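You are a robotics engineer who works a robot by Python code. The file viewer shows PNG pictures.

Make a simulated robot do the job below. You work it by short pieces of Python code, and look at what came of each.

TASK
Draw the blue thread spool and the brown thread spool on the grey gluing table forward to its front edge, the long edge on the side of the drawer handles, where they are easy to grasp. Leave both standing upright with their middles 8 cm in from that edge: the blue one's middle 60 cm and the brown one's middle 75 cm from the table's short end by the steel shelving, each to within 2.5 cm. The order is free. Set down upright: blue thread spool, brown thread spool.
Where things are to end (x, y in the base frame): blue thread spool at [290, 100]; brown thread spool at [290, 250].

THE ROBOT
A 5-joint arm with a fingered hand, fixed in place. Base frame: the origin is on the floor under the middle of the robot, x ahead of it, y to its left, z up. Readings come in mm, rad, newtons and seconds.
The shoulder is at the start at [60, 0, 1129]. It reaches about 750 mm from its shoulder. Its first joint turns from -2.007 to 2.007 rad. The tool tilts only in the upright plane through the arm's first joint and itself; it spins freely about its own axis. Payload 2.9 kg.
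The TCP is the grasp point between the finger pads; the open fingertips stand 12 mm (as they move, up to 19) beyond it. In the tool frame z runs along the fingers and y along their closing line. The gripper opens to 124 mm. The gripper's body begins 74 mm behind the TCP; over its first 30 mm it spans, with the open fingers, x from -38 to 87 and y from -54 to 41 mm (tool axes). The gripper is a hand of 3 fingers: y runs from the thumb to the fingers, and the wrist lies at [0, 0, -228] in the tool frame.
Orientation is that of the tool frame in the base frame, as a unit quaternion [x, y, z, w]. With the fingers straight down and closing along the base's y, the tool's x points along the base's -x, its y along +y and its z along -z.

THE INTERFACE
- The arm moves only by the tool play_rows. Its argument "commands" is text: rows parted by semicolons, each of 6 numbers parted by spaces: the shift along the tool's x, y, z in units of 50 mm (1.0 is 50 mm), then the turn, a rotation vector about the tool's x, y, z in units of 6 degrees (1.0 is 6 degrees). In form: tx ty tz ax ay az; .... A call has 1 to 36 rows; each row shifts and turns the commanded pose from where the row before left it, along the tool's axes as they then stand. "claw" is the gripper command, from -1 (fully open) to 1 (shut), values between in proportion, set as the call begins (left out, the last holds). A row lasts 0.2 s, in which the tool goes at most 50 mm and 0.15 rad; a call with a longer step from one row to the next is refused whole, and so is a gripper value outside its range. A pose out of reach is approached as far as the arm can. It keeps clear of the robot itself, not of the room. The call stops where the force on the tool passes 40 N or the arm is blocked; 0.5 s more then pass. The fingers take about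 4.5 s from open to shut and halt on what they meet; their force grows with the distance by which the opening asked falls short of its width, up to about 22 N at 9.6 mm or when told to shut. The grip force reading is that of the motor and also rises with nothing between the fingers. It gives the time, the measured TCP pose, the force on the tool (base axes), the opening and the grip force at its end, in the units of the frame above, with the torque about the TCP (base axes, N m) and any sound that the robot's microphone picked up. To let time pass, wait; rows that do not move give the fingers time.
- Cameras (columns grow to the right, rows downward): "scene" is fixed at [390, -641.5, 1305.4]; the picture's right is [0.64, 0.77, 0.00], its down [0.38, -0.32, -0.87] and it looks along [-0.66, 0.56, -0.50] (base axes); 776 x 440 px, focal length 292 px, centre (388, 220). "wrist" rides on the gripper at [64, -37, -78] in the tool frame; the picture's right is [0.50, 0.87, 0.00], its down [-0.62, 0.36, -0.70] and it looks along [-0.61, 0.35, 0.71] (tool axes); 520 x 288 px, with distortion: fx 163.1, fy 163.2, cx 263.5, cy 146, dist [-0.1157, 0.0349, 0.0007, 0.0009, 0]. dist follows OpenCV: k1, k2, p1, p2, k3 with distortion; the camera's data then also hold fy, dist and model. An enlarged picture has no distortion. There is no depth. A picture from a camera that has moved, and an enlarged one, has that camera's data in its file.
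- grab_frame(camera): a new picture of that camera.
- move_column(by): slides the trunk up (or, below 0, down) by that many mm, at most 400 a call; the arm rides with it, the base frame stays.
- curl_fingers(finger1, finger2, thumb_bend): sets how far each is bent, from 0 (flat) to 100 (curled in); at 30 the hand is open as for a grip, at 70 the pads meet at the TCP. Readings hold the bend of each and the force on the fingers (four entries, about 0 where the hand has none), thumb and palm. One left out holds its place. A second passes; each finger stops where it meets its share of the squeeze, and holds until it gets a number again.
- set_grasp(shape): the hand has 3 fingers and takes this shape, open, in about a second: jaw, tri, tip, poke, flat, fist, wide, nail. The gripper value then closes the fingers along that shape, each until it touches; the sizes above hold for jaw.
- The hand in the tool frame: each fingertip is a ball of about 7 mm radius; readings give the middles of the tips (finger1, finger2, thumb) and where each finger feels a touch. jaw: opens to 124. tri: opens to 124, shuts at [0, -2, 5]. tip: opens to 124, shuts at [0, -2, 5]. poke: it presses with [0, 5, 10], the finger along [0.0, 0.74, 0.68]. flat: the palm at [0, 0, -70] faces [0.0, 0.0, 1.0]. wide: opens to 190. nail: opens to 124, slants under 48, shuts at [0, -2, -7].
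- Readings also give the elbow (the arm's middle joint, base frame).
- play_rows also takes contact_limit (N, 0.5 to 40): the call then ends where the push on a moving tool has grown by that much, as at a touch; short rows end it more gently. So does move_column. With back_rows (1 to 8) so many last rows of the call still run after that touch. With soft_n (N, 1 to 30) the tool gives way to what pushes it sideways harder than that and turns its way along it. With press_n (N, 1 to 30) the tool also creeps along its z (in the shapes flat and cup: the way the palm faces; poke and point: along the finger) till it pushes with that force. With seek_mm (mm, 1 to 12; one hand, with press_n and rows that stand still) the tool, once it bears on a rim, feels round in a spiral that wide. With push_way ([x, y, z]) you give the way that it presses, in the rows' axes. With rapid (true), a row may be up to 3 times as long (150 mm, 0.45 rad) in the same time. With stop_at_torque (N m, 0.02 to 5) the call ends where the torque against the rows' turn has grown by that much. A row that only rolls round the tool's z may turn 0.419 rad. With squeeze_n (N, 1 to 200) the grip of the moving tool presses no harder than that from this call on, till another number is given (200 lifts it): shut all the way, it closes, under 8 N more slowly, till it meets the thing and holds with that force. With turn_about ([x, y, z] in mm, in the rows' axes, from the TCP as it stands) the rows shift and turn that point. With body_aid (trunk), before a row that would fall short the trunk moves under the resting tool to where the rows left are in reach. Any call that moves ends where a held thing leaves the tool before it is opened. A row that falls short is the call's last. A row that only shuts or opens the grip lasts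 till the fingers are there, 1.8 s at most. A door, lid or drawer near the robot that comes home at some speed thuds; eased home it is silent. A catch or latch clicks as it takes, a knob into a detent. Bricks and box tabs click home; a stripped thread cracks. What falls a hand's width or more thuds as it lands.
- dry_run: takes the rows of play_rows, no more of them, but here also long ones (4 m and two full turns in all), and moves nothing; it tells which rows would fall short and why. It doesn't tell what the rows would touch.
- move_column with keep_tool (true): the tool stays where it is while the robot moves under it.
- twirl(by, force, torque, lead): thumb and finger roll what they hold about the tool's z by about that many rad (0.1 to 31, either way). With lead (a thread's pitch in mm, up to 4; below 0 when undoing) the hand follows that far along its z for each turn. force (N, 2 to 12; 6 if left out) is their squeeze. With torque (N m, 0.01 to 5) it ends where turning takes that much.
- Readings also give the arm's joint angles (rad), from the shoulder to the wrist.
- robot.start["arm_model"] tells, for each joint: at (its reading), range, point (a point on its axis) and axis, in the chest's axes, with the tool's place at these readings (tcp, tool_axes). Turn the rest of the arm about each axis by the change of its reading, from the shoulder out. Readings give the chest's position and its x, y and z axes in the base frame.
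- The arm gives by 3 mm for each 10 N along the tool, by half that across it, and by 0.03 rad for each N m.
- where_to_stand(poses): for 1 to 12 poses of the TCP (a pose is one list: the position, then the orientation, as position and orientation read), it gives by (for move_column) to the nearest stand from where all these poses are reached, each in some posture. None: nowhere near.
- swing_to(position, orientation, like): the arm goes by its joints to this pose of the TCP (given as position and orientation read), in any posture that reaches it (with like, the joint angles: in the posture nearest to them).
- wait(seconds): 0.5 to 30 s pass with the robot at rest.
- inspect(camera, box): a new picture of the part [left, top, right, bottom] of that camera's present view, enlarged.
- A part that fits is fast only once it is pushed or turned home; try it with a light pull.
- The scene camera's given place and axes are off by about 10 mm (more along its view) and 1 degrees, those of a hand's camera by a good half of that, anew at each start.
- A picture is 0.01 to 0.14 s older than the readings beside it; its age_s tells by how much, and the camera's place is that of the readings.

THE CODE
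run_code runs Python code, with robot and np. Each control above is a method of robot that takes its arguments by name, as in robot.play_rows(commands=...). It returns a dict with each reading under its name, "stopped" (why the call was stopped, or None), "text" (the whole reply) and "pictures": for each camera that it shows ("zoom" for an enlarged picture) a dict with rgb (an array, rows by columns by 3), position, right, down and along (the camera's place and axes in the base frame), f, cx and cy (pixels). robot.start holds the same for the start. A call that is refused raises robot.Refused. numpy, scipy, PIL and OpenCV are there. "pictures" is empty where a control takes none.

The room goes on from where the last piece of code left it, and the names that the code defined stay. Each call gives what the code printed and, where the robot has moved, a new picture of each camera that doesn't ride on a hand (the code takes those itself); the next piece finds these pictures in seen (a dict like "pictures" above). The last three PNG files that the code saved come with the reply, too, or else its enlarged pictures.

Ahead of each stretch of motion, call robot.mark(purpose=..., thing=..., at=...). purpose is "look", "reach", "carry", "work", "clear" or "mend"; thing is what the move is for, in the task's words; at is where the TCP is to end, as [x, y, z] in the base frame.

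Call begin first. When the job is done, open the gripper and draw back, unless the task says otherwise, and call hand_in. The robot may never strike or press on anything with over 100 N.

Request:
begin()

```text
The code runs in /workdir/runs/start0.
clock: 0.0
position: [162.3, 349.0, 943.3]
orientation: [0.0, 1.0, -0.001, 0.0]
ft_force: [-0.3, -0.7, 0.3]
ft_torque: [0.04, 0.03, 0.04]
finger_gap: 123.7
gripper_force: 0.2
shape: jaw
bend: [30.0, 30.0, 30.0]
finger forces: [0.0, 0.0, 0.0, 0.1, 0.0, 0.0]
fingertips: [[59.1, 34.3, 5.0], [-59.1, 33.7, 5.0], [0.2, -69.1, 5.0]]
joint angles: [-1.283, 0.665, 0.0, 1.883, 0.0, 0.592, -0.288]
elbow: [120.8, 200.8, 1338.0]
trunk travel left (down, up): [-670.0, 320.0]
chest position: [-0.5, 2.1, 1128.5]
chest axes: [[1.0, -0.0002, 0.0004], [0.0002, 1.0, -0.0026], [-0.0004, 0.0026, 1.0]]
at 0 s; pictures: scene
```

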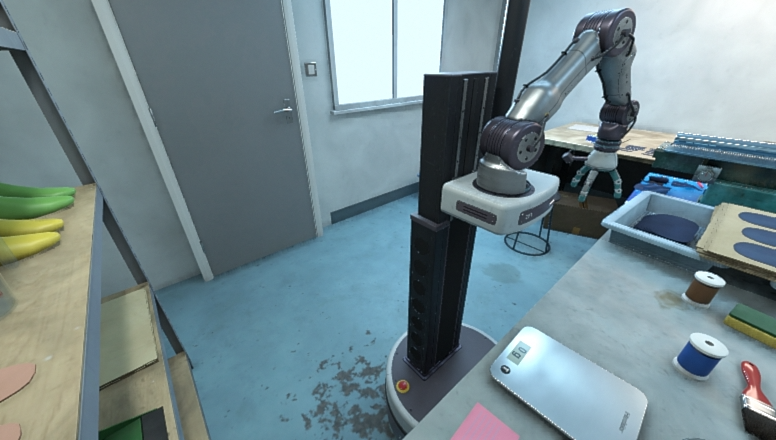

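```python
from PIL import Image
s=robot.start
for k,v in s.items():
    if k not in('pictures',): print(k,v)
print({k:v for k,v in s['pictures']['scene'].items() if k!='rgb'})
w=robot.grab_frame(camera='wrist')
print({k:v for k,v in w['pictures']['wrist'].items() if k!='rgb'})
w0=w['pictures']['wrist']
Image.fromarray(w0['rgb']).resize((1560,864),Image.LANCZOS).save('w0.png')
z=robot.inspect(camera='scene',box=[560,200,776,440])
z0=z['pictures']['zoom']
print({k:v for k,v in z0.items() if k!='rgb'},z0['rgb'].shape)
Image.fromarray(z0['rgb']).save('z0.png')
Image.fromarray(s['pictures']['scene']['rgb']).resize((1552,880),Image.LANCZOS).save('s0.png')
```

```text
stopped None
text clock: 0.0
position: [162.3, 349.0, 943.3]
orientation: [0.0, 1.0, -0.001, 0.0]
ft_force: [-0.3, -0.7, 0.3]
ft_torque: [0.04, 0.03, 0.04]
finger_gap: 123.7
gripper_force: 0.2
shape: jaw
bend: [30.0, 30.0, 30.0]
finger forces: [0.0, 0.0, 0.0, 0.1, 0.0, 0.0]
fingertips: [[59.1, 34.3, 5.0], [-59.1, 33.7, 5.0], [0.2, -69.1, 5.0]]
joint angles: [-1.283, 0.665, 0.0, 1.883, 0.0, 0.592, -0.288]
elbow: [120.8, 200.8, 1338.0]
trunk travel left (down, up): [-670.0, 320.0]
chest position: [-0.5, 2.1, 1128.5]
chest axes: [[1.0, -0.0002, 0.0004], [0.0002, 1.0, -0.0026], [-0.0004, 0.0026, 1.0]]
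clock 0.0
position [162.3, 349.0, 943.3]
orientation [0.0, 1.0, -0.001, 0.0]
ft_force [-0.3, -0.7, 0.3]
ft_torque [0.04, 0.03, 0.04]
finger_gap 123.7
gripper_force 0.2
shape jaw
bend [30.0, 30.0, 30.0]
finger forces [0.0, 0.0, 0.0, 0.1, 0.0, 0.0]
fingertips [[59.1, 34.3, 5.0], [-59.1, 33.7, 5.0], [0.2, -69.1, 5.0]]
joint angles [-1.283, 0.665, 0.0, 1.883, 0.0, 0.592, -0.288]
elbow [120.8, 200.8, 1338.0]
trunk travel left (down, up) [-670.0, 320.0]
chest position [-0.5, 2.1, 1128.5]
chest axes [[1.0, -0.0002, 0.0004], [0.0002, 1.0, -0.0026], [-0.0004, 0.0026, 1.0]]
arm_model {'at': [-1.28317, 0.66497, 0.0, 1.88269, 0.0, 0.59236, -0.28746], 'range': [[-1.95477, 1.95477], [-0.31416, 2.70526], [0.0, 0.0], [0.03491, 2.56563], [0.0, 0.0], [-2.00713, 2.00713], [-3.00197, 3.00197]], 'point': [[60.4, -2.7, -99.9], [60.4, -3.0, 0.1], [75.9, 49.0, 69.6], [119.3, 195.2, 211.4], [138.6, 260.3, 170.1], [162.9, 343.2, 42.8], [162.9, 343.5, -27.2]], 'axis': [[-0.0004, 0.0026, -1.0], [-0.9589, 0.2837, 0.0011], [0.0, 0.0, 0.0], [-0.9589, 0.2837, 0.0011], [0.0, 0.0, 0.0], [-0.9589, 0.2837, 0.0011], [0.0001, 0.0041, -1.0]], 'slides': [False, False, False, False, False, False, False], 'tcp': [162.9, 344.2, -185.4], 'tool_axes': [[-1.0, 0.0003, -0.0001], [0.0003, 1.0, 0.0041], [0.0001, 0.0041, -1.0]]}
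{'position': array([ 390. , -641.5, 1305.4]), 'right': array([0.6426, 0.7662, 0.    ]), 'down': array([ 0.3823, -0.3207, -0.8666]), 'along': array([-0.664 ,  0.5569, -0.499 ]), 'f': 291.8, 'cx': 388.0, 'cy': 220.0, 'age_s': 0.085}
{'position': array([  98.1,  313.8, 1020. ]), 'right': array([-4.990e-01,  8.667e-01,  1.000e-04]), 'down': array([0.6172, 0.3553, 0.7019]), 'along': array([ 0.6083,  0.3503, -0.7122]), 'f': 163.1, 'cx': 263.5, 'cy': 146.0, 'fy': 163.2, 'dist': array([-0.1157,  0.0349,  0.0007,  0.0009,  0.    ]), 'model': 'radial', 'age_s': 0.021}
{'position': array([ 390. , -641.5, 1305.4]), 'right': array([0.6426, 0.7662, 0.    ]), 'down': array([ 0.3823, -0.3207, -0.8666]), 'along': array([-0.664 ,  0.5569, -0.499 ]), 'f': 534.9, 'cx': 64.7, 'cy': 36.7, 'age_s': 0.085} (440, 776, 3)
at 0 s; pictures: w0.png, z0.png, s0.png
```

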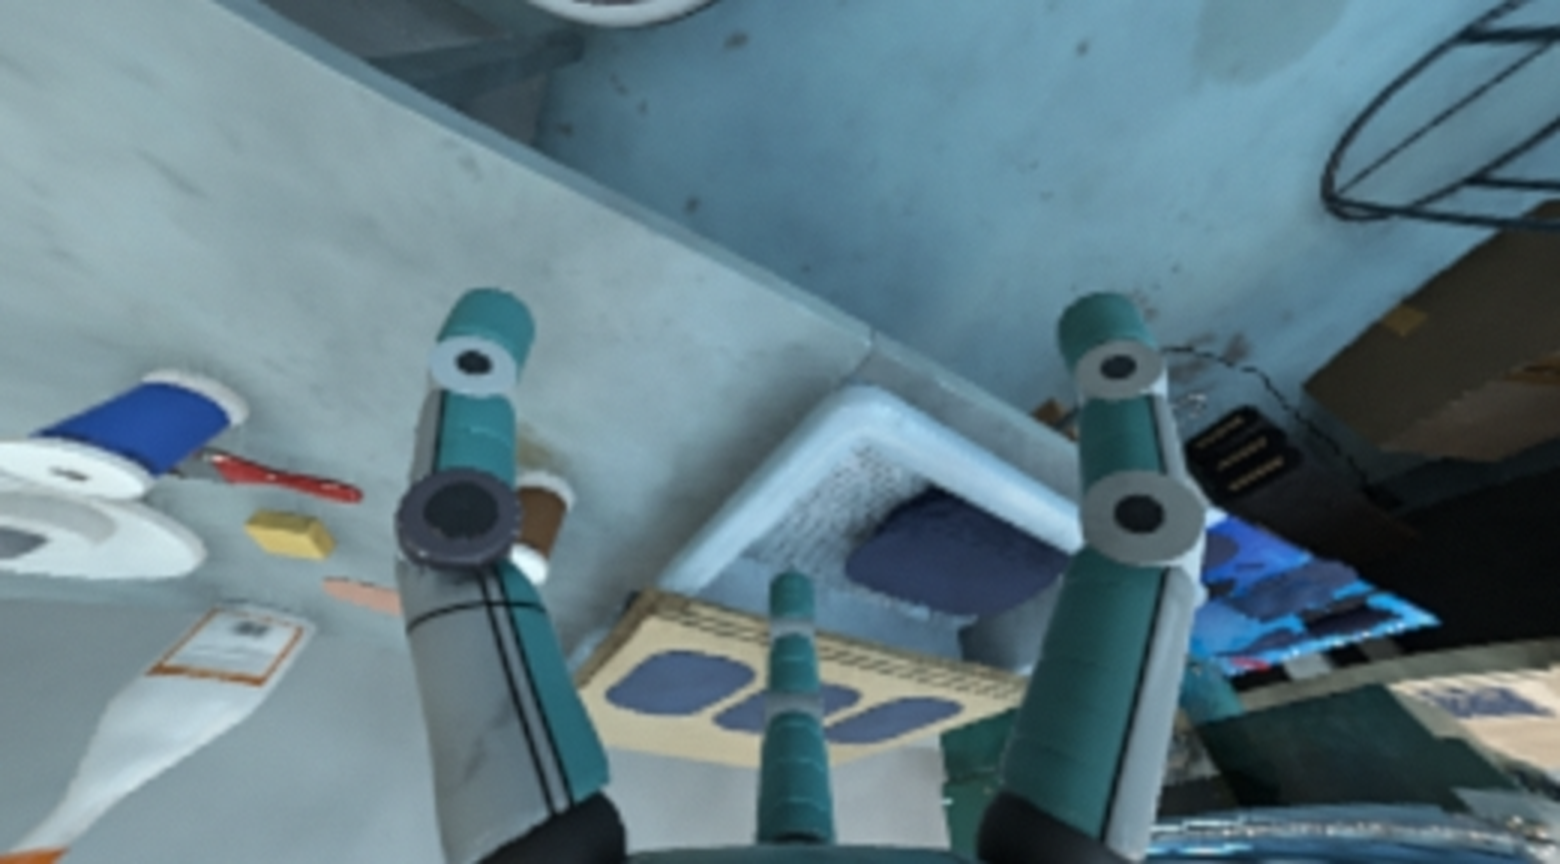

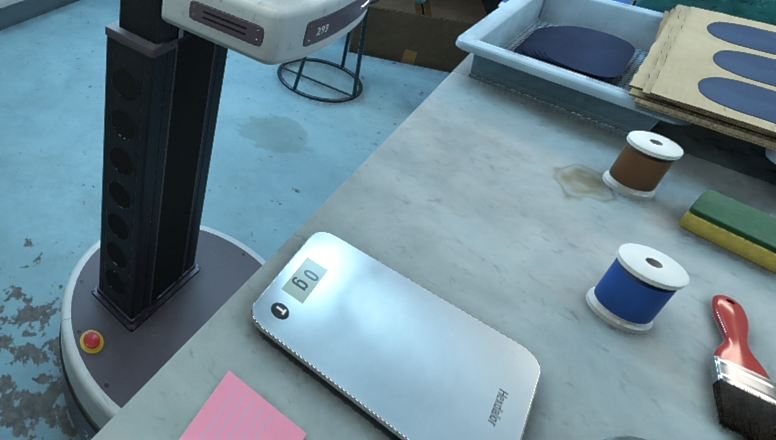

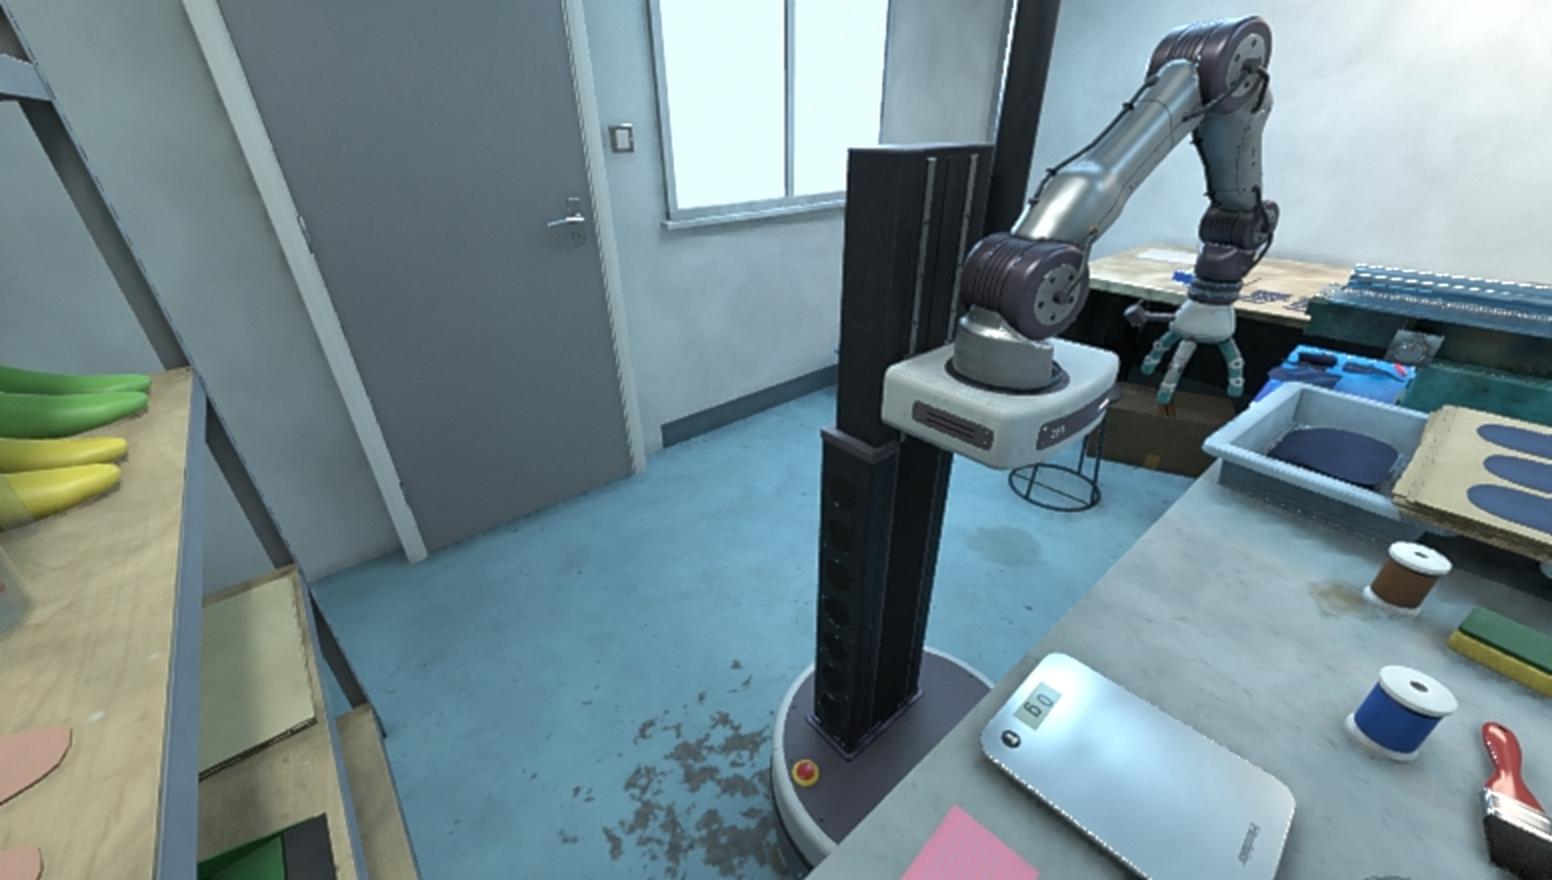

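```python
import cv2
from scipy.spatial.transform import Rotation as Rot
def zoom(cam,box,name=None):
    p=robot.inspect(camera=cam,box=box)['pictures']['zoom']
    if name: Image.fromarray(p['rgb']).save(name)
    print(name,{k:v for k,v in p.items() if k!='rgb'},p['rgb'].shape)
    return p
def ray(p,u,v):
    fx=p['f'];fy=p.get('fy',fx)
    if 'dist' in p and p['dist'] is not None:
        K=np.array([[fx,0,p['cx']],[0,fy,p['cy']],[0,0,1.]])
        x,y=cv2.undistortPointsIter(np.array([[[u,v]]],float),K,np.array(p['dist'],float),None,None,(cv2.TERM_CRITERIA_COUNT|cv2.TERM_CRITERIA_EPS,100,1e-9))[0,0]
    else:
        x=(u-p['cx'])/fx;y=(v-p['cy'])/fy
    d=x*np.array(p['right'])+y*np.array(p['down'])+np.array(p['along'])
    return np.array(p['position'],float),d/np.linalg.norm(d)
def onz(p,u,v,z):
    o,d=ray(p,u,v);return o+d*(z-o[2])/d[2]
def proj(p,P):
    P=np.atleast_2d(P)-np.array(p['position'])
    c=np.stack([P@np.array(p['right']),P@np.array(p['down']),P@np.array(p['along'])],1)
    x=c[:,0]/c[:,2];y=c[:,1]/c[:,2]
    if 'dist' in p and p['dist'] is not None:
        k1,k2,p1,p2,k3=p['dist'];r=x*x+y*y;k=1+k1*r+k2*r*r+k3*r**3
        x,y=x*k+2*p1*x*y+p2*(r+2*x*x),y*k+p1*(r+2*y*y)+2*p2*x*y
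    return np.stack([p['cx']+p['f']*x,p['cy']+p.get('fy',p['f'])*y],1)
def tri(rs):
    A=np.zeros((3,3));b=np.zeros(3)
    for o,d in rs:
        M=np.eye(3)-np.outer(d,d);A+=M;b+=M@o
    P=np.linalg.solve(A,b)
    return P,[np.linalg.norm(np.cross(P-o,d)) for o,d in rs]
zb=zoom('scene',[636,320,766,394],'zb.png')
zr=zoom('scene',[638,252,768,326],'zr.png')
zw=zoom('wrist',[0,90,220,220],'zw.png')
```

```text
zb.png {'position': array([ 390. , -641.5, 1305.4]), 'right': array([0.6426, 0.7662, 0.    ]), 'down': array([ 0.3823, -0.3207, -0.8666]), 'along': array([-0.664 ,  0.5569, -0.499 ]), 'f': 1734.9, 'cx': -1473.1, 'cy': -594.6, 'age_s': 0.085} (440, 776, 3)
zr.png {'position': array([ 390. , -641.5, 1305.4]), 'right': array([0.6426, 0.7662, 0.    ]), 'down': array([ 0.3823, -0.3207, -0.8666]), 'along': array([-0.664 ,  0.5569, -0.499 ]), 'f': 1734.9, 'cx': -1485.0, 'cy': -190.3, 'age_s': 0.085} (440, 776, 3)
zw.png {'position': array([  98.1,  313.8, 1020. ]), 'right': array([-4.990e-01,  8.667e-01,  1.000e-04]), 'down': array([0.6172, 0.3553, 0.7019]), 'along': array([ 0.6083,  0.3503, -0.7122]), 'f': 329.2, 'cx': 583.7, 'cy': 124.5, 'age_s': 0.021} (289, 520, 3)
at 0 s; pictures: zb.png, zr.png, zw.png
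```

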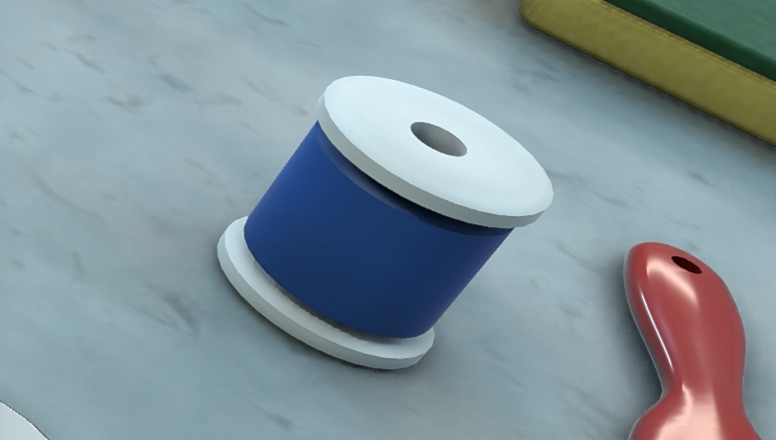

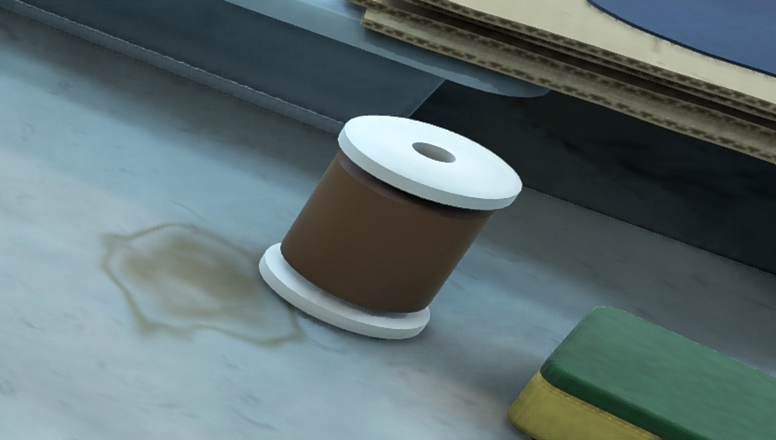

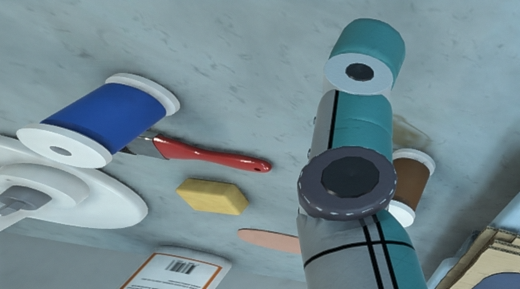

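```python
Pb,e=tri([ray(zb,439,139),ray(zw,61,151)]);print(Pb,e)
print('brush hole',tri([ray(zb,686,264),ray(zw,259,167)]))
def up(p,name,k=3): Image.fromarray(p['rgb']).resize((p['rgb'].shape[1]*k,p['rgb'].shape[0]*k),Image.LANCZOS).save(name)
zw1=zoom('wrist',[0,110,100,180]);up(zw1,'zw1.png')
zw2=zoom('wrist',[130,145,230,205]);up(zw2,'zw2.png')
zw3=zoom('wrist',[40,0,360,180]);up(zw3,'zw3.png')
```

```text
[499.97956538  38.38888444 839.39746796] [np.float64(1.1665719624848405), np.float64(1.1665719624847388)]
brush hole (array([574.21106728, 130.56359755, 772.34550577]), [np.float64(3.0483352978617946), np.float64(3.0483352978617284)])
None {'position': array([  98.1,  313.8, 1020. ]), 'right': array([-4.990e-01,  8.667e-01,  1.000e-04]), 'down': array([0.6172, 0.3553, 0.7019]), 'along': array([ 0.6083,  0.3503, -0.7122]), 'f': 610.7, 'cx': 1115.5, 'cy': 149.1, 'age_s': 0.021} (289, 520, 3)
None {'position': array([  98.1,  313.8, 1020. ]), 'right': array([-4.990e-01,  8.667e-01,  1.000e-04]), 'down': array([0.6172, 0.3553, 0.7019]), 'along': array([ 0.6083,  0.3503, -0.7122]), 'f': 723.6, 'cx': 656.7, 'cy': 5.2, 'age_s': 0.021} (289, 520, 3)
None {'position': array([  98.1,  313.8, 1020. ]), 'right': array([-4.990e-01,  8.667e-01,  1.000e-04]), 'down': array([0.6172, 0.3553, 0.7019]), 'along': array([ 0.6083,  0.3503, -0.7122]), 'f': 237.9, 'cx': 360.5, 'cy': 235.1, 'age_s': 0.021} (289, 520, 3)
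at 0 s; pictures: zw1.png, zw2.png, zw3.png
```

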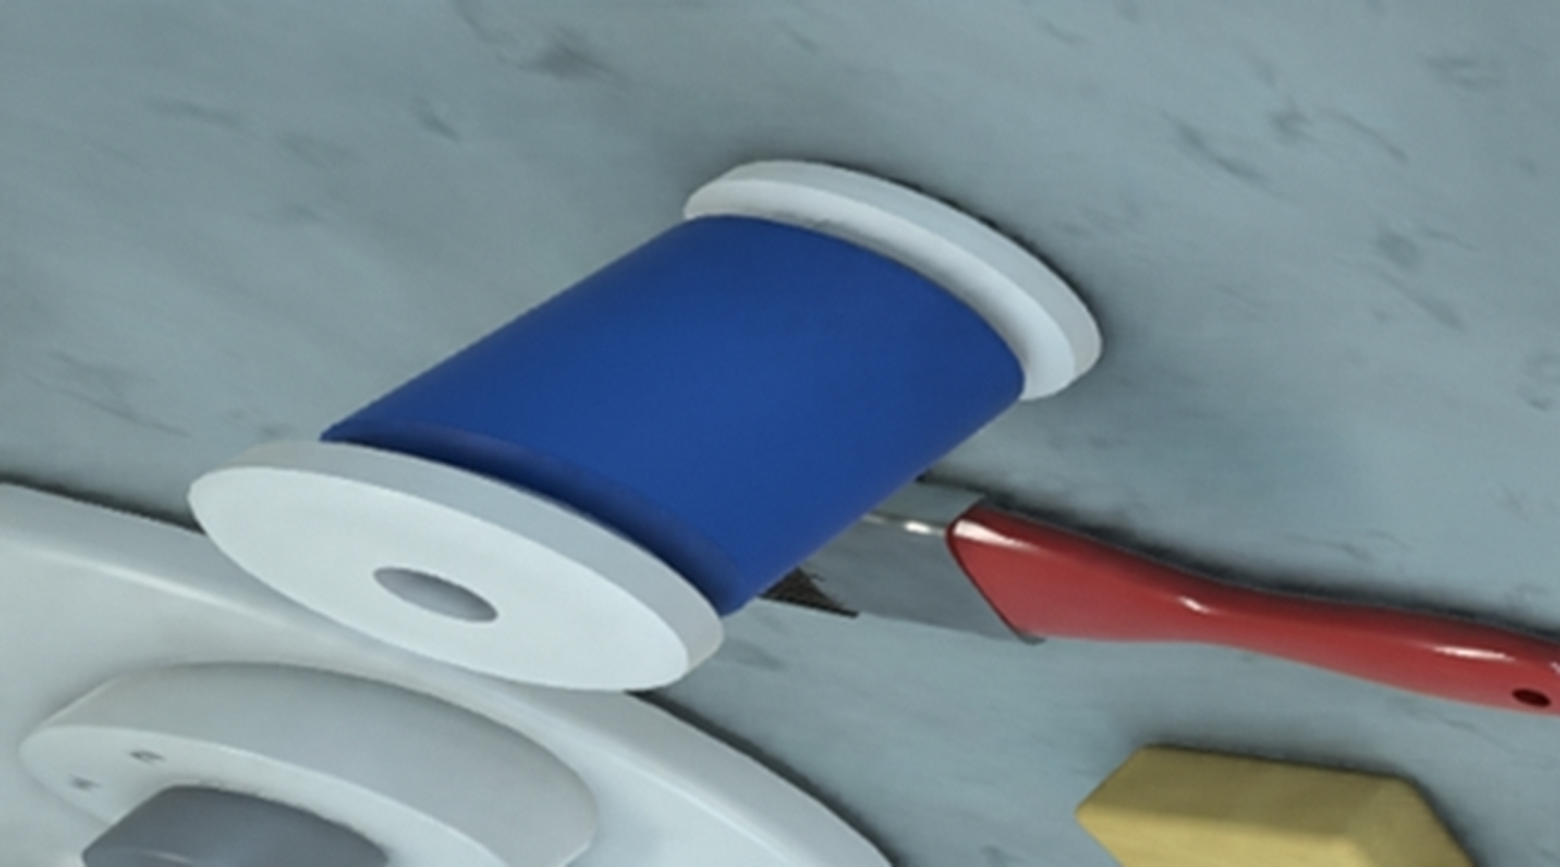

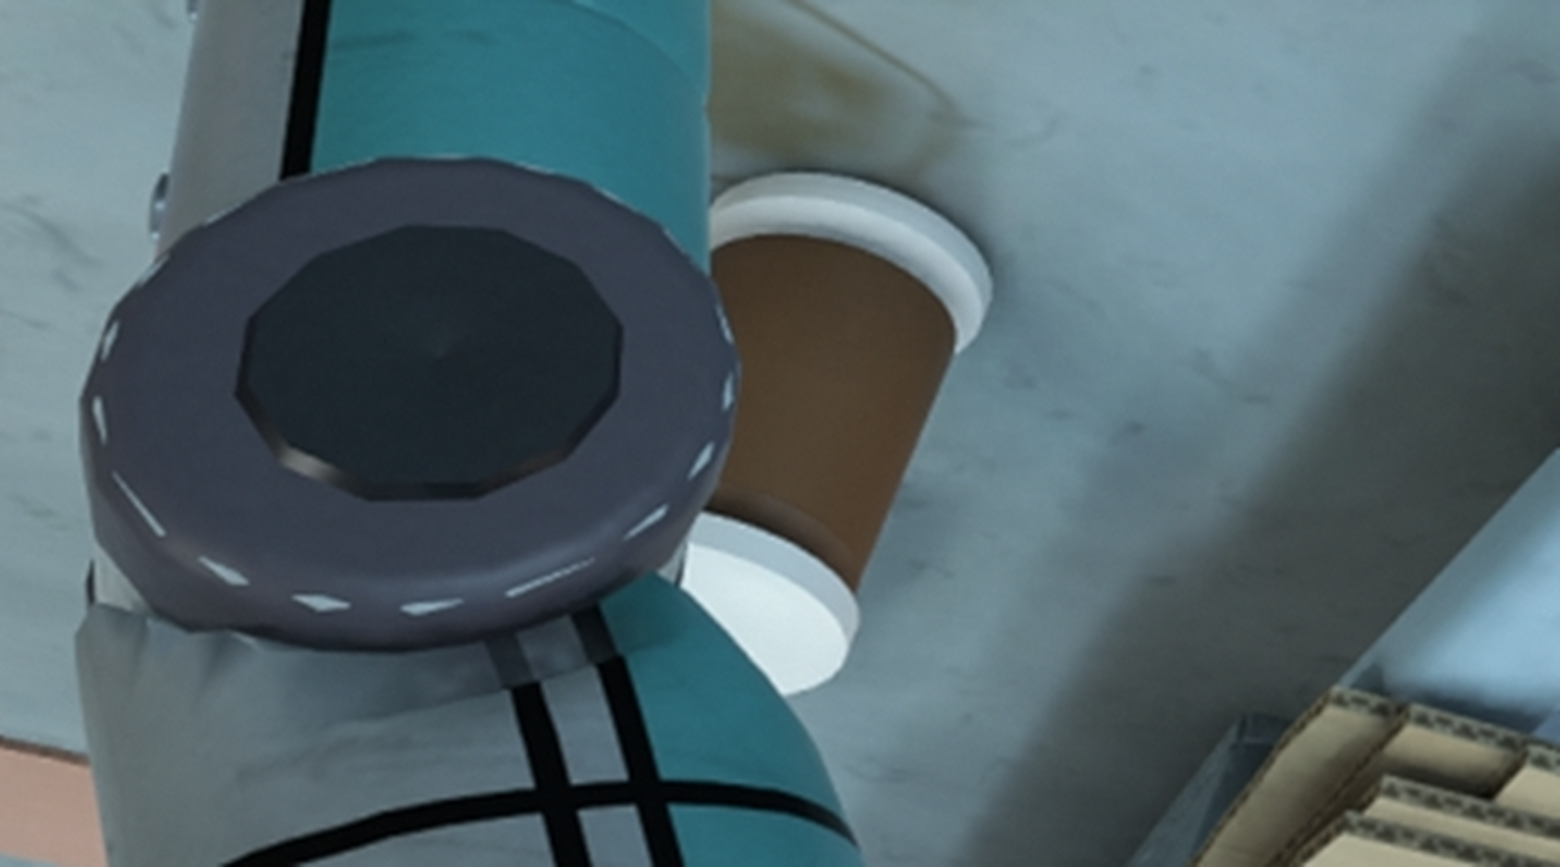

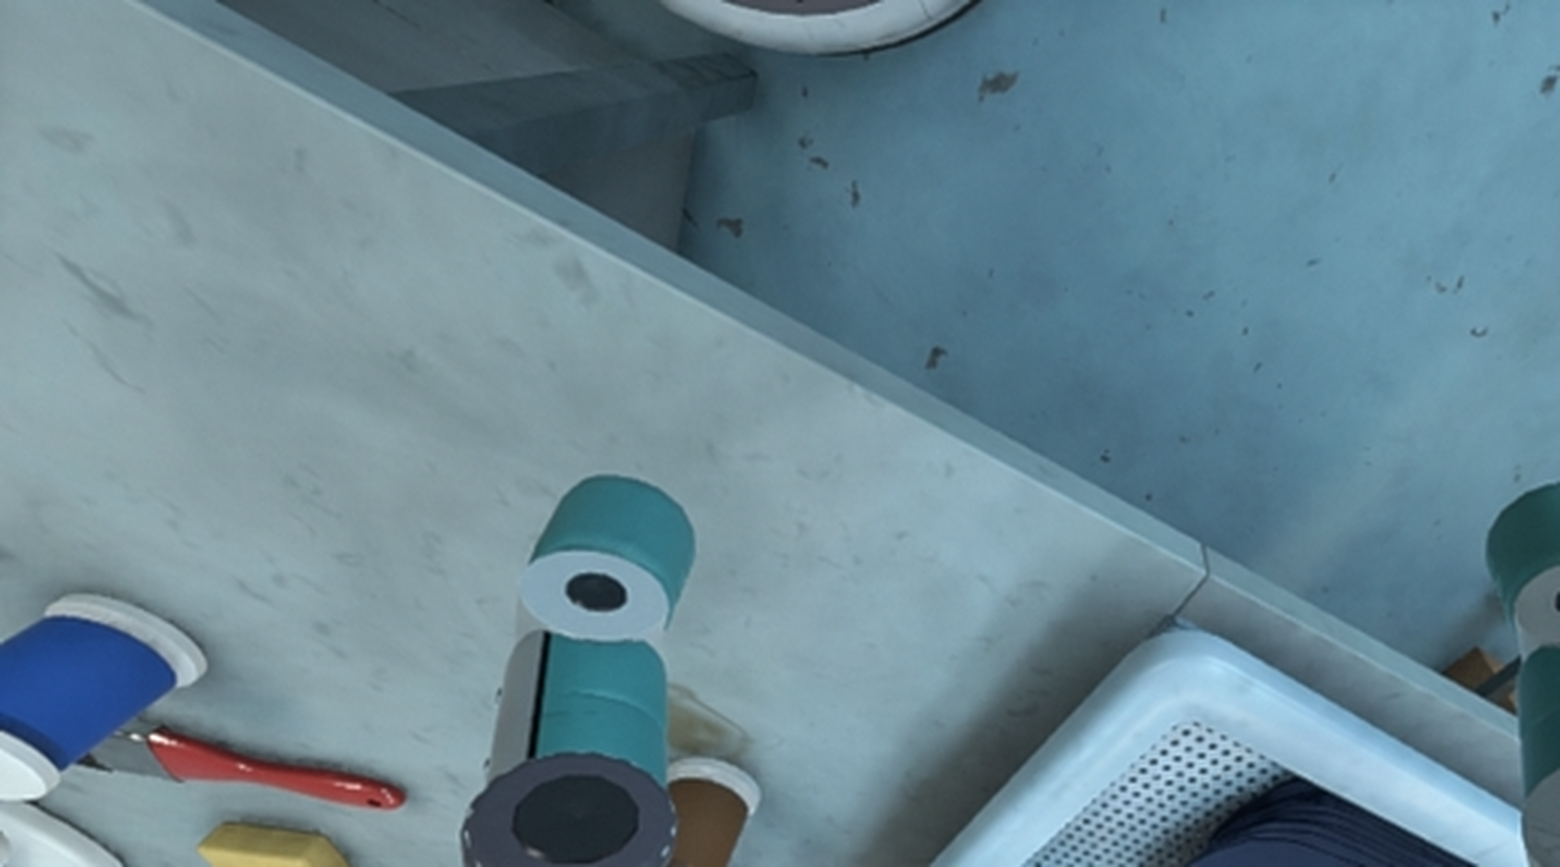

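```python
from scipy.optimize import least_squares
np.set_printoptions(precision=1,suppress=True)
def u3(pts): return [((u+.5)/3-.5,(v+.5)/3-.5) for u,v in pts]
# table edge
for (u,v) in u3([(140,3),(500,200),(900,410),(1205,575)]):
    o,d=ray(zw3,u,v);print('edge w',o+d*(210-o[0])/d[0])
for (u,v) in [(100,433),(262,267),(350,175),(465,59)]:
    o,d=ray(z0,u,v);print('edge s',o+d*(210-o[0])/d[0], onz(z0,u,v,765))
def circ_res(p,pts,c,z,r):
    return [np.linalg.norm(onz(p,u,v,z)[:2]-c)-r for u,v in pts]
btop_s=[(325,98),(335,81),(360,76),(400,82),(450,101),(500,130),(535,161),(552,190),(540,211),(510,216),(470,209),(420,189),(370,158),(337,125)]
bbot_s=[(218,262),(232,290),(270,323),(320,351),(370,368),(400,369),(425,359)]
btop_w=u3([(190,497),(215,472),(280,465),(400,487),(520,530),(620,585),(680,640),(685,672),(620,690),(500,672),(380,630),(270,575),(210,530)])
bbot_w=u3([(740,168),(790,160),(860,170),(950,205),(1030,255),(1085,305),(1102,345)])
def f(x):
    c=x[:2];zt,z0_,r=x[2:]
    return np.r_[circ_res(zb,btop_s,c,zt,r),circ_res(zb,bbot_s,c,z0_,r),circ_res(zw1,btop_w,c,zt,r),circ_res(zw1,bbot_w,c,z0_,r)]
r=least_squares(f,[500,38,839,765,35]);print('blue',r.x,r.fun)
rtop_s=[(344,130),(355,119),(380,115),(420,121),(460,136),(500,160),(521,184),(512,196),(485,198),(440,189),(400,174),(360,151)]
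rbot_s=[(260,270),(275,292),(310,315),(350,331),(390,339),(420,333)]
rtop_w=u3([(690,541),(760,560),(820,600),(845,645),(830,678),(790,694)])
rbot_w=u3([(735,185),(800,171),(870,181),(940,212),(985,260)])
def f(x):
    c=x[:2];zt,z0_,r=x[2:]
    return np.r_[circ_res(zr,rtop_s,c,zt,r),circ_res(zr,rbot_s,c,z0_,r),circ_res(zw2,rtop_w,c,zt,r),circ_res(zw2,rbot_w,c,z0_,r)]
r=least_squares(f,[500,300,839,765,35]);print('brown',r.x,r.fun)
sc=s['pictures']['scene']
for n,(u,v) in dict(scale1=(320,232),scale2=(252,312),scale3=(540,360),sponge1=(682,222),sponge2=(710,200),tray=(470,78),tray2=(645,132)).items(): print(n,onz(z0,u,v,768))
print('cardboard corner',tri([ray(zr,365,12),ray(zw2,*u3([(1335,690)])[0])]))
```

```text
edge w [210.  119.5 781.6]
edge w [210.  195.8 785.6]
edge w [210.  309.4 785.9]
edge w [210.  432.4 789.9]
edge s [ 210.  -444.7  698.4] [ 229.8 -466.3  765. ]
edge s [ 210.  -160.3  707.1] [ 227.4 -206.9  765. ]
edge s [210.   72.8 720.2] [223.8  18.2 765. ]
edge s [210.  561.2 729.2] [221.2 486.4 765. ]
blue [499.9  39.2 836.9 762.6  25.7] [-1.4 -0.8 -0.4  0.3  0.8  1.4  1.5  1.3 -0.1 -0.9 -1.3 -1.7 -1.8 -1.9
 -2.1 -0.4 -0.3 -0.1  1.1  1.7  3.1  1.   1.2  2.1  2.3  1.6 -0.3 -1.8
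 -2.  -1.7 -0.8 -1.  -0.4  0.4  0.7  1.1  1.6  0.9 -0.5 -0.9 -1.4]
brown [475.6 290.1 838.3 763.8  25.5] [ 1.3 -0.3 -0.   0.7 -0.  -1.2 -0.8 -1.  -1.1 -0.6  0.2  1.5 -0.7  0.7
  1.   0.7  0.8  1.1 -0.2  0.8 -0.1 -0.2  0.7  1.1 -1.3 -1.3 -1.  -0.5
 -0.3]
scale1 [ 246.5 -110.6  768. ]
scale2 [ 252.3 -266.1  768. ]
scale3 [462.5 -93.  768. ]
sponge1 [531.2 252.8 768. ]
sponge2 [550.4 332.1 768. ]
tray [249.9 415.1 768. ]
tray2 [473.3 453.2 768. ]
cardboard corner (array([440.4, 388.8, 842. ]), [np.float64(0.8646029669372889), np.float64(0.8646029669374548)])
at 0 s; pictures: none, as the robot has not moved
```

```python
from scipy.interpolate import CubicSpline
R0=Rot.from_quat(s['orientation']).as_matrix()
cmd=np.array(s['position'],float)
def bez(ctrl,n=400):
    from math import comb
    C=np.array(ctrl,float);k=len(C)-1;t=np.linspace(0,1,n)[:,None]
    return sum(comb(k,i)*t**i*(1-t)**(k-i)*C[i] for i in range(k+1))
def rows_for(path,peak=38,nmin=3):
    L=np.r_[0,np.cumsum(np.linalg.norm(np.diff(path,axis=0),axis=1))]
    n=max(nmin,int(np.ceil(L[-1]*1.5/peak)))
    t=np.linspace(0,1,n+1);q=(3*t*t-2*t**3)*L[-1]
    P=np.stack([np.interp(q,L,path[:,i]) for i in range(3)],1)
    D=np.diff(P,axis=0)@R0/50
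    return '; '.join('%.4f %.4f %.4f 0 0 0'%tuple(d) for d in D),P
def go(ctrl,peak=38,nmin=3,**kw):
    global cmd
    rows,P=rows_for(bez([cmd]+list(ctrl)),peak,nmin)
    r=robot.play_rows(commands=rows,**kw)
    cmd=P[-1] if not r['stopped'] else np.array(r['position'],float)
    print(r['text']);return r
def dry(pts):
    D=np.diff(np.array([cmd]+pts,float),axis=0)@R0/50
    print(robot.dry_run(commands='; '.join('%.4f %.4f %.4f 0 0 0'%tuple(d) for d in D))['text'])
dry([[474,290,885],[476,290,808],[476,290,835],[290,250,835],[290,250,805],[290,250,885],[500,39,885],[500,39,805],[290,100,835],[290,100,805],[290,100,930]])
```

```text
every row is in reach
fingertips at the last pose, as now bent (base frame): [[231.0, 133.0, 923.0], [349.0, 133.0, 923.0], [290.0, 30.0, 923.0]]
at 0 s; pictures: scene
```

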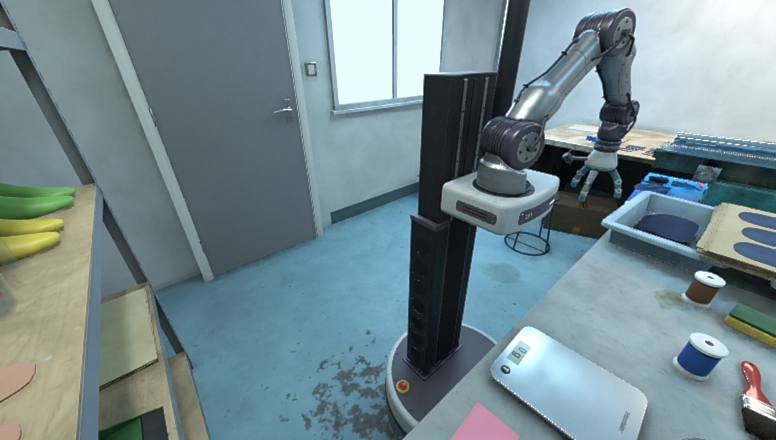

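```python
robot.mark(purpose='reach',thing='brown thread spool',at=[476,290,808])
r=go([[330,305,935],[465,291,925],[474,290,882]],claw=-0.45)
w1=robot.grab_frame(camera='wrist')['pictures']['wrist'];up(w1,'w1.png')
zw4=zoom('wrist',[183,35,343,125]);up(zw4,'zw4.png')
zs1=zoom('scene',[620,190,776,320],'zs1.png')
```

```text
clock: 3.4
position: [474.8, 290.7, 880.3]
orientation: [0.0, 1.0, -0.001, -0.001]
ft_force: [0.2, -0.6, 0.0]
ft_torque: [-0.02, -0.02, 0.04]
finger_gap: 85.5
gripper_force: 0.0
shape: jaw
bend: [41.0, 41.0, 43.0]
finger forces: [0.0, 0.0, 0.0, 0.1, 0.0, 0.0]
fingertips: [[43.7, 25.9, 4.4], [-44.2, 26.2, 6.0], [0.2, -52.0, 4.8]]
joint angles: [-0.607, 1.258, 0.0, 0.806, 0.0, 1.077, -0.963]
elbow: [296.6, 164.4, 1187.5]
joints allow a turn about the tool's z of: [3.84, -1.92]
trunk travel left (down, up): [-670.0, 320.0]
chest position: [1.3, 2.2, 1129.3]
chest axes: [[1.0, 0.0, -0.001], [0.0, 1.0, -0.0024], [0.001, 0.0024, 1.0]]
None {'position': array([411.4, 253.1, 958.7]), 'right': array([-0.5,  0.9, -0. ]), 'down': array([0.6, 0.4, 0.7]), 'along': array([ 0.6,  0.3, -0.7]), 'f': 476.6, 'cx': 262.1, 'cy': 350.3, 'age_s': 0.02} (289, 520, 3)
zs1.png {'position': array([ 390. , -641.5, 1305.4]), 'right': array([0.6, 0.8, 0. ]), 'down': array([ 0.4, -0.3, -0.9]), 'along': array([-0.7,  0.6, -0.5]), 'f': 987.6, 'cx': -537.2, 'cy': 101.5, 'age_s': 0.05} (440, 776, 3)
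at 3 s; pictures: scene, w1.png, zw4.png, zs1.png
```

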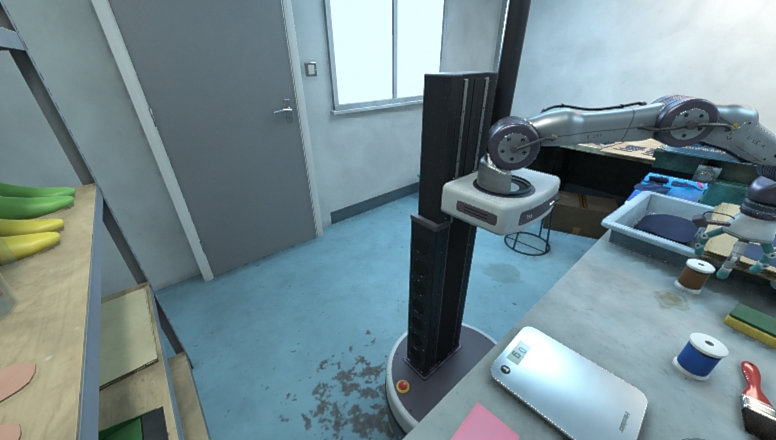

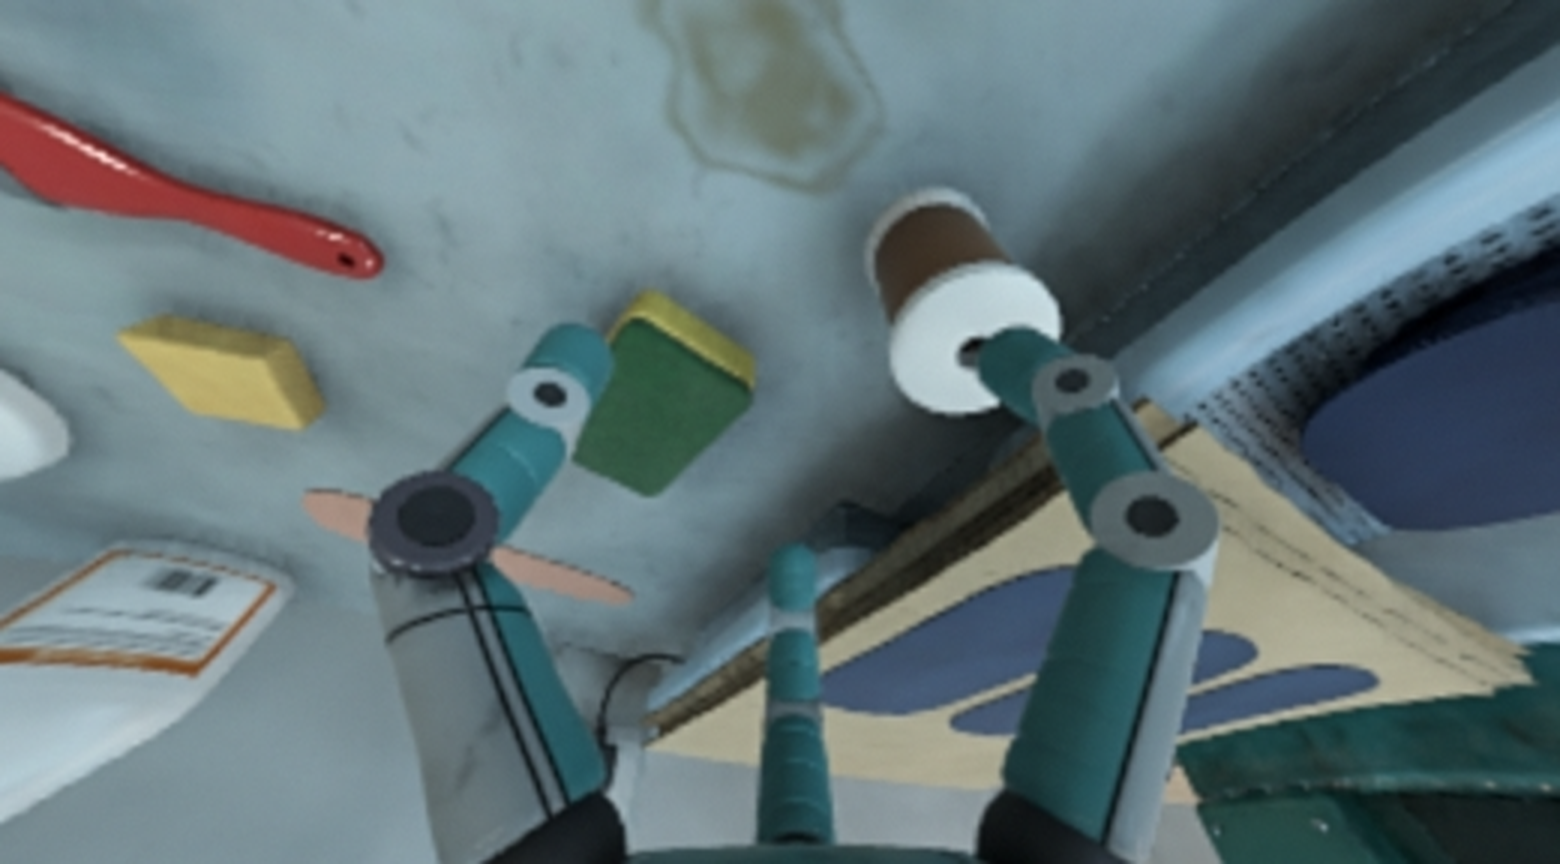

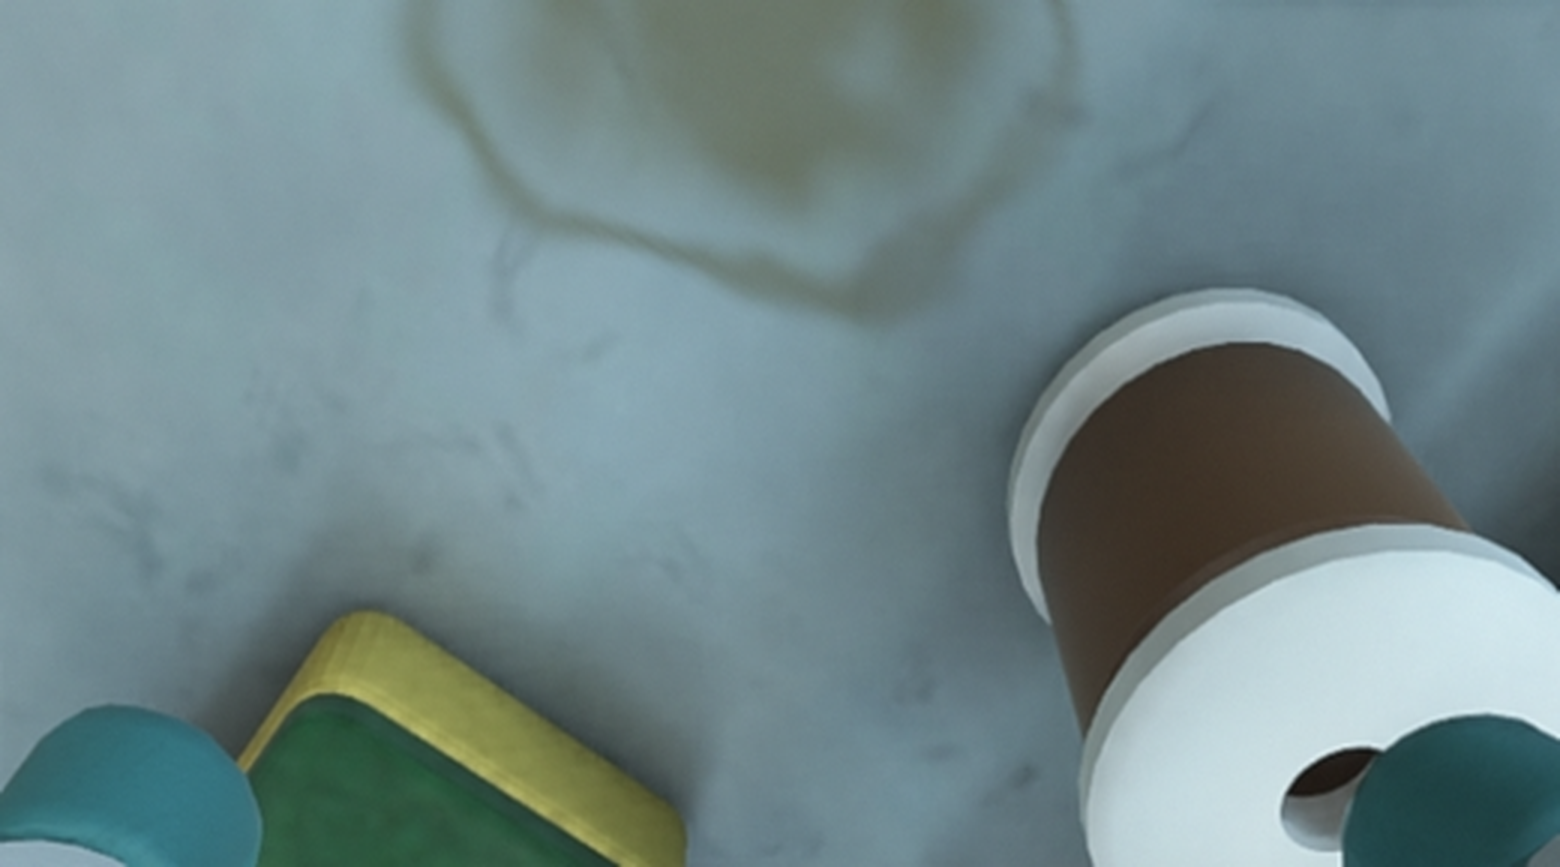

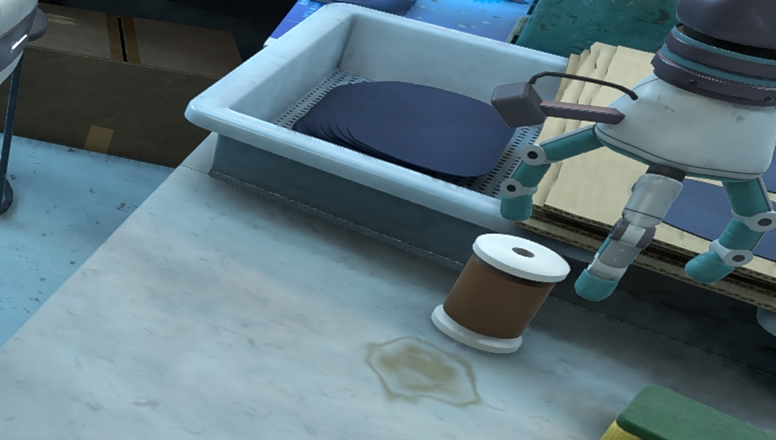

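```python
zw5=zoom('wrist',[250,50,410,150]);up(zw5,'zw5.png')
zr2=zoom('scene',[630,232,760,306],'zr2.png')
zw6=zoom('wrist',[240,20,520,220]);up(zw6,'zw6.png')
print('brush hole',tri([ray(zw1,*u3([(1531,698)])[0]),ray(w1,*u3([(346,260)])[0])]),tri([ray(zb,686,264),ray(w1,*u3([(346,260)])[0])]))
print('stain',tri([ray(zw2,*u3([(955,118)])[0]),ray(zw4,*u3([(1065,105)])[0])]))
print('top',tri([ray(zs1,523,253),ray(zw4,*u3([(1345,798)])[0])]))
print('card',tri([ray(zw2,*u3([(1335,690)])[0]),ray(w1,*u3([(1147,402)])[0])]))
```

```text
None {'position': array([411.4, 253.1, 958.7]), 'right': array([-0.5,  0.9, -0. ]), 'down': array([0.6, 0.4, 0.7]), 'along': array([ 0.6,  0.3, -0.7]), 'f': 427.5, 'cx': 67.0, 'cy': 277.7, 'age_s': 0.02} (289, 520, 3)
zr2.png {'position': array([ 390. , -641.5, 1305.4]), 'right': array([0.6, 0.8, 0. ]), 'down': array([ 0.4, -0.3, -0.9]), 'along': array([-0.7,  0.6, -0.5]), 'f': 1734.9, 'cx': -1437.4, 'cy': -71.4, 'age_s': 0.05} (440, 776, 3)
None {'position': array([411.4, 253.1, 958.7]), 'right': array([-0.5,  0.9, -0. ]), 'down': array([0.6, 0.4, 0.7]), 'along': array([ 0.6,  0.3, -0.7]), 'f': 215.9, 'cx': 98.0, 'cy': 183.7, 'age_s': 0.02} (289, 520, 3)
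brush hole (array([570.4, 130.5, 774.7]), [np.float64(0.0832937719709005), np.float64(0.08329377197095586)]) (array([573.7, 129.7, 774.4]), [np.float64(2.2896228381176185), np.float64(2.2896228381178614)])
stain (array([428.2, 299.4, 762.6]), [np.float64(0.31231595738041107), np.float64(0.3123159573805042)])
top (array([453.4, 341.5, 839. ]), [np.float64(1.1212017417985296), np.float64(1.1212017417985585)])
card (array([434.7, 389.2, 847.6]), [np.float64(3.78087128744459), np.float64(3.780871287444512)])
at 3 s; pictures: zw5.png, zr2.png, zw6.png
```

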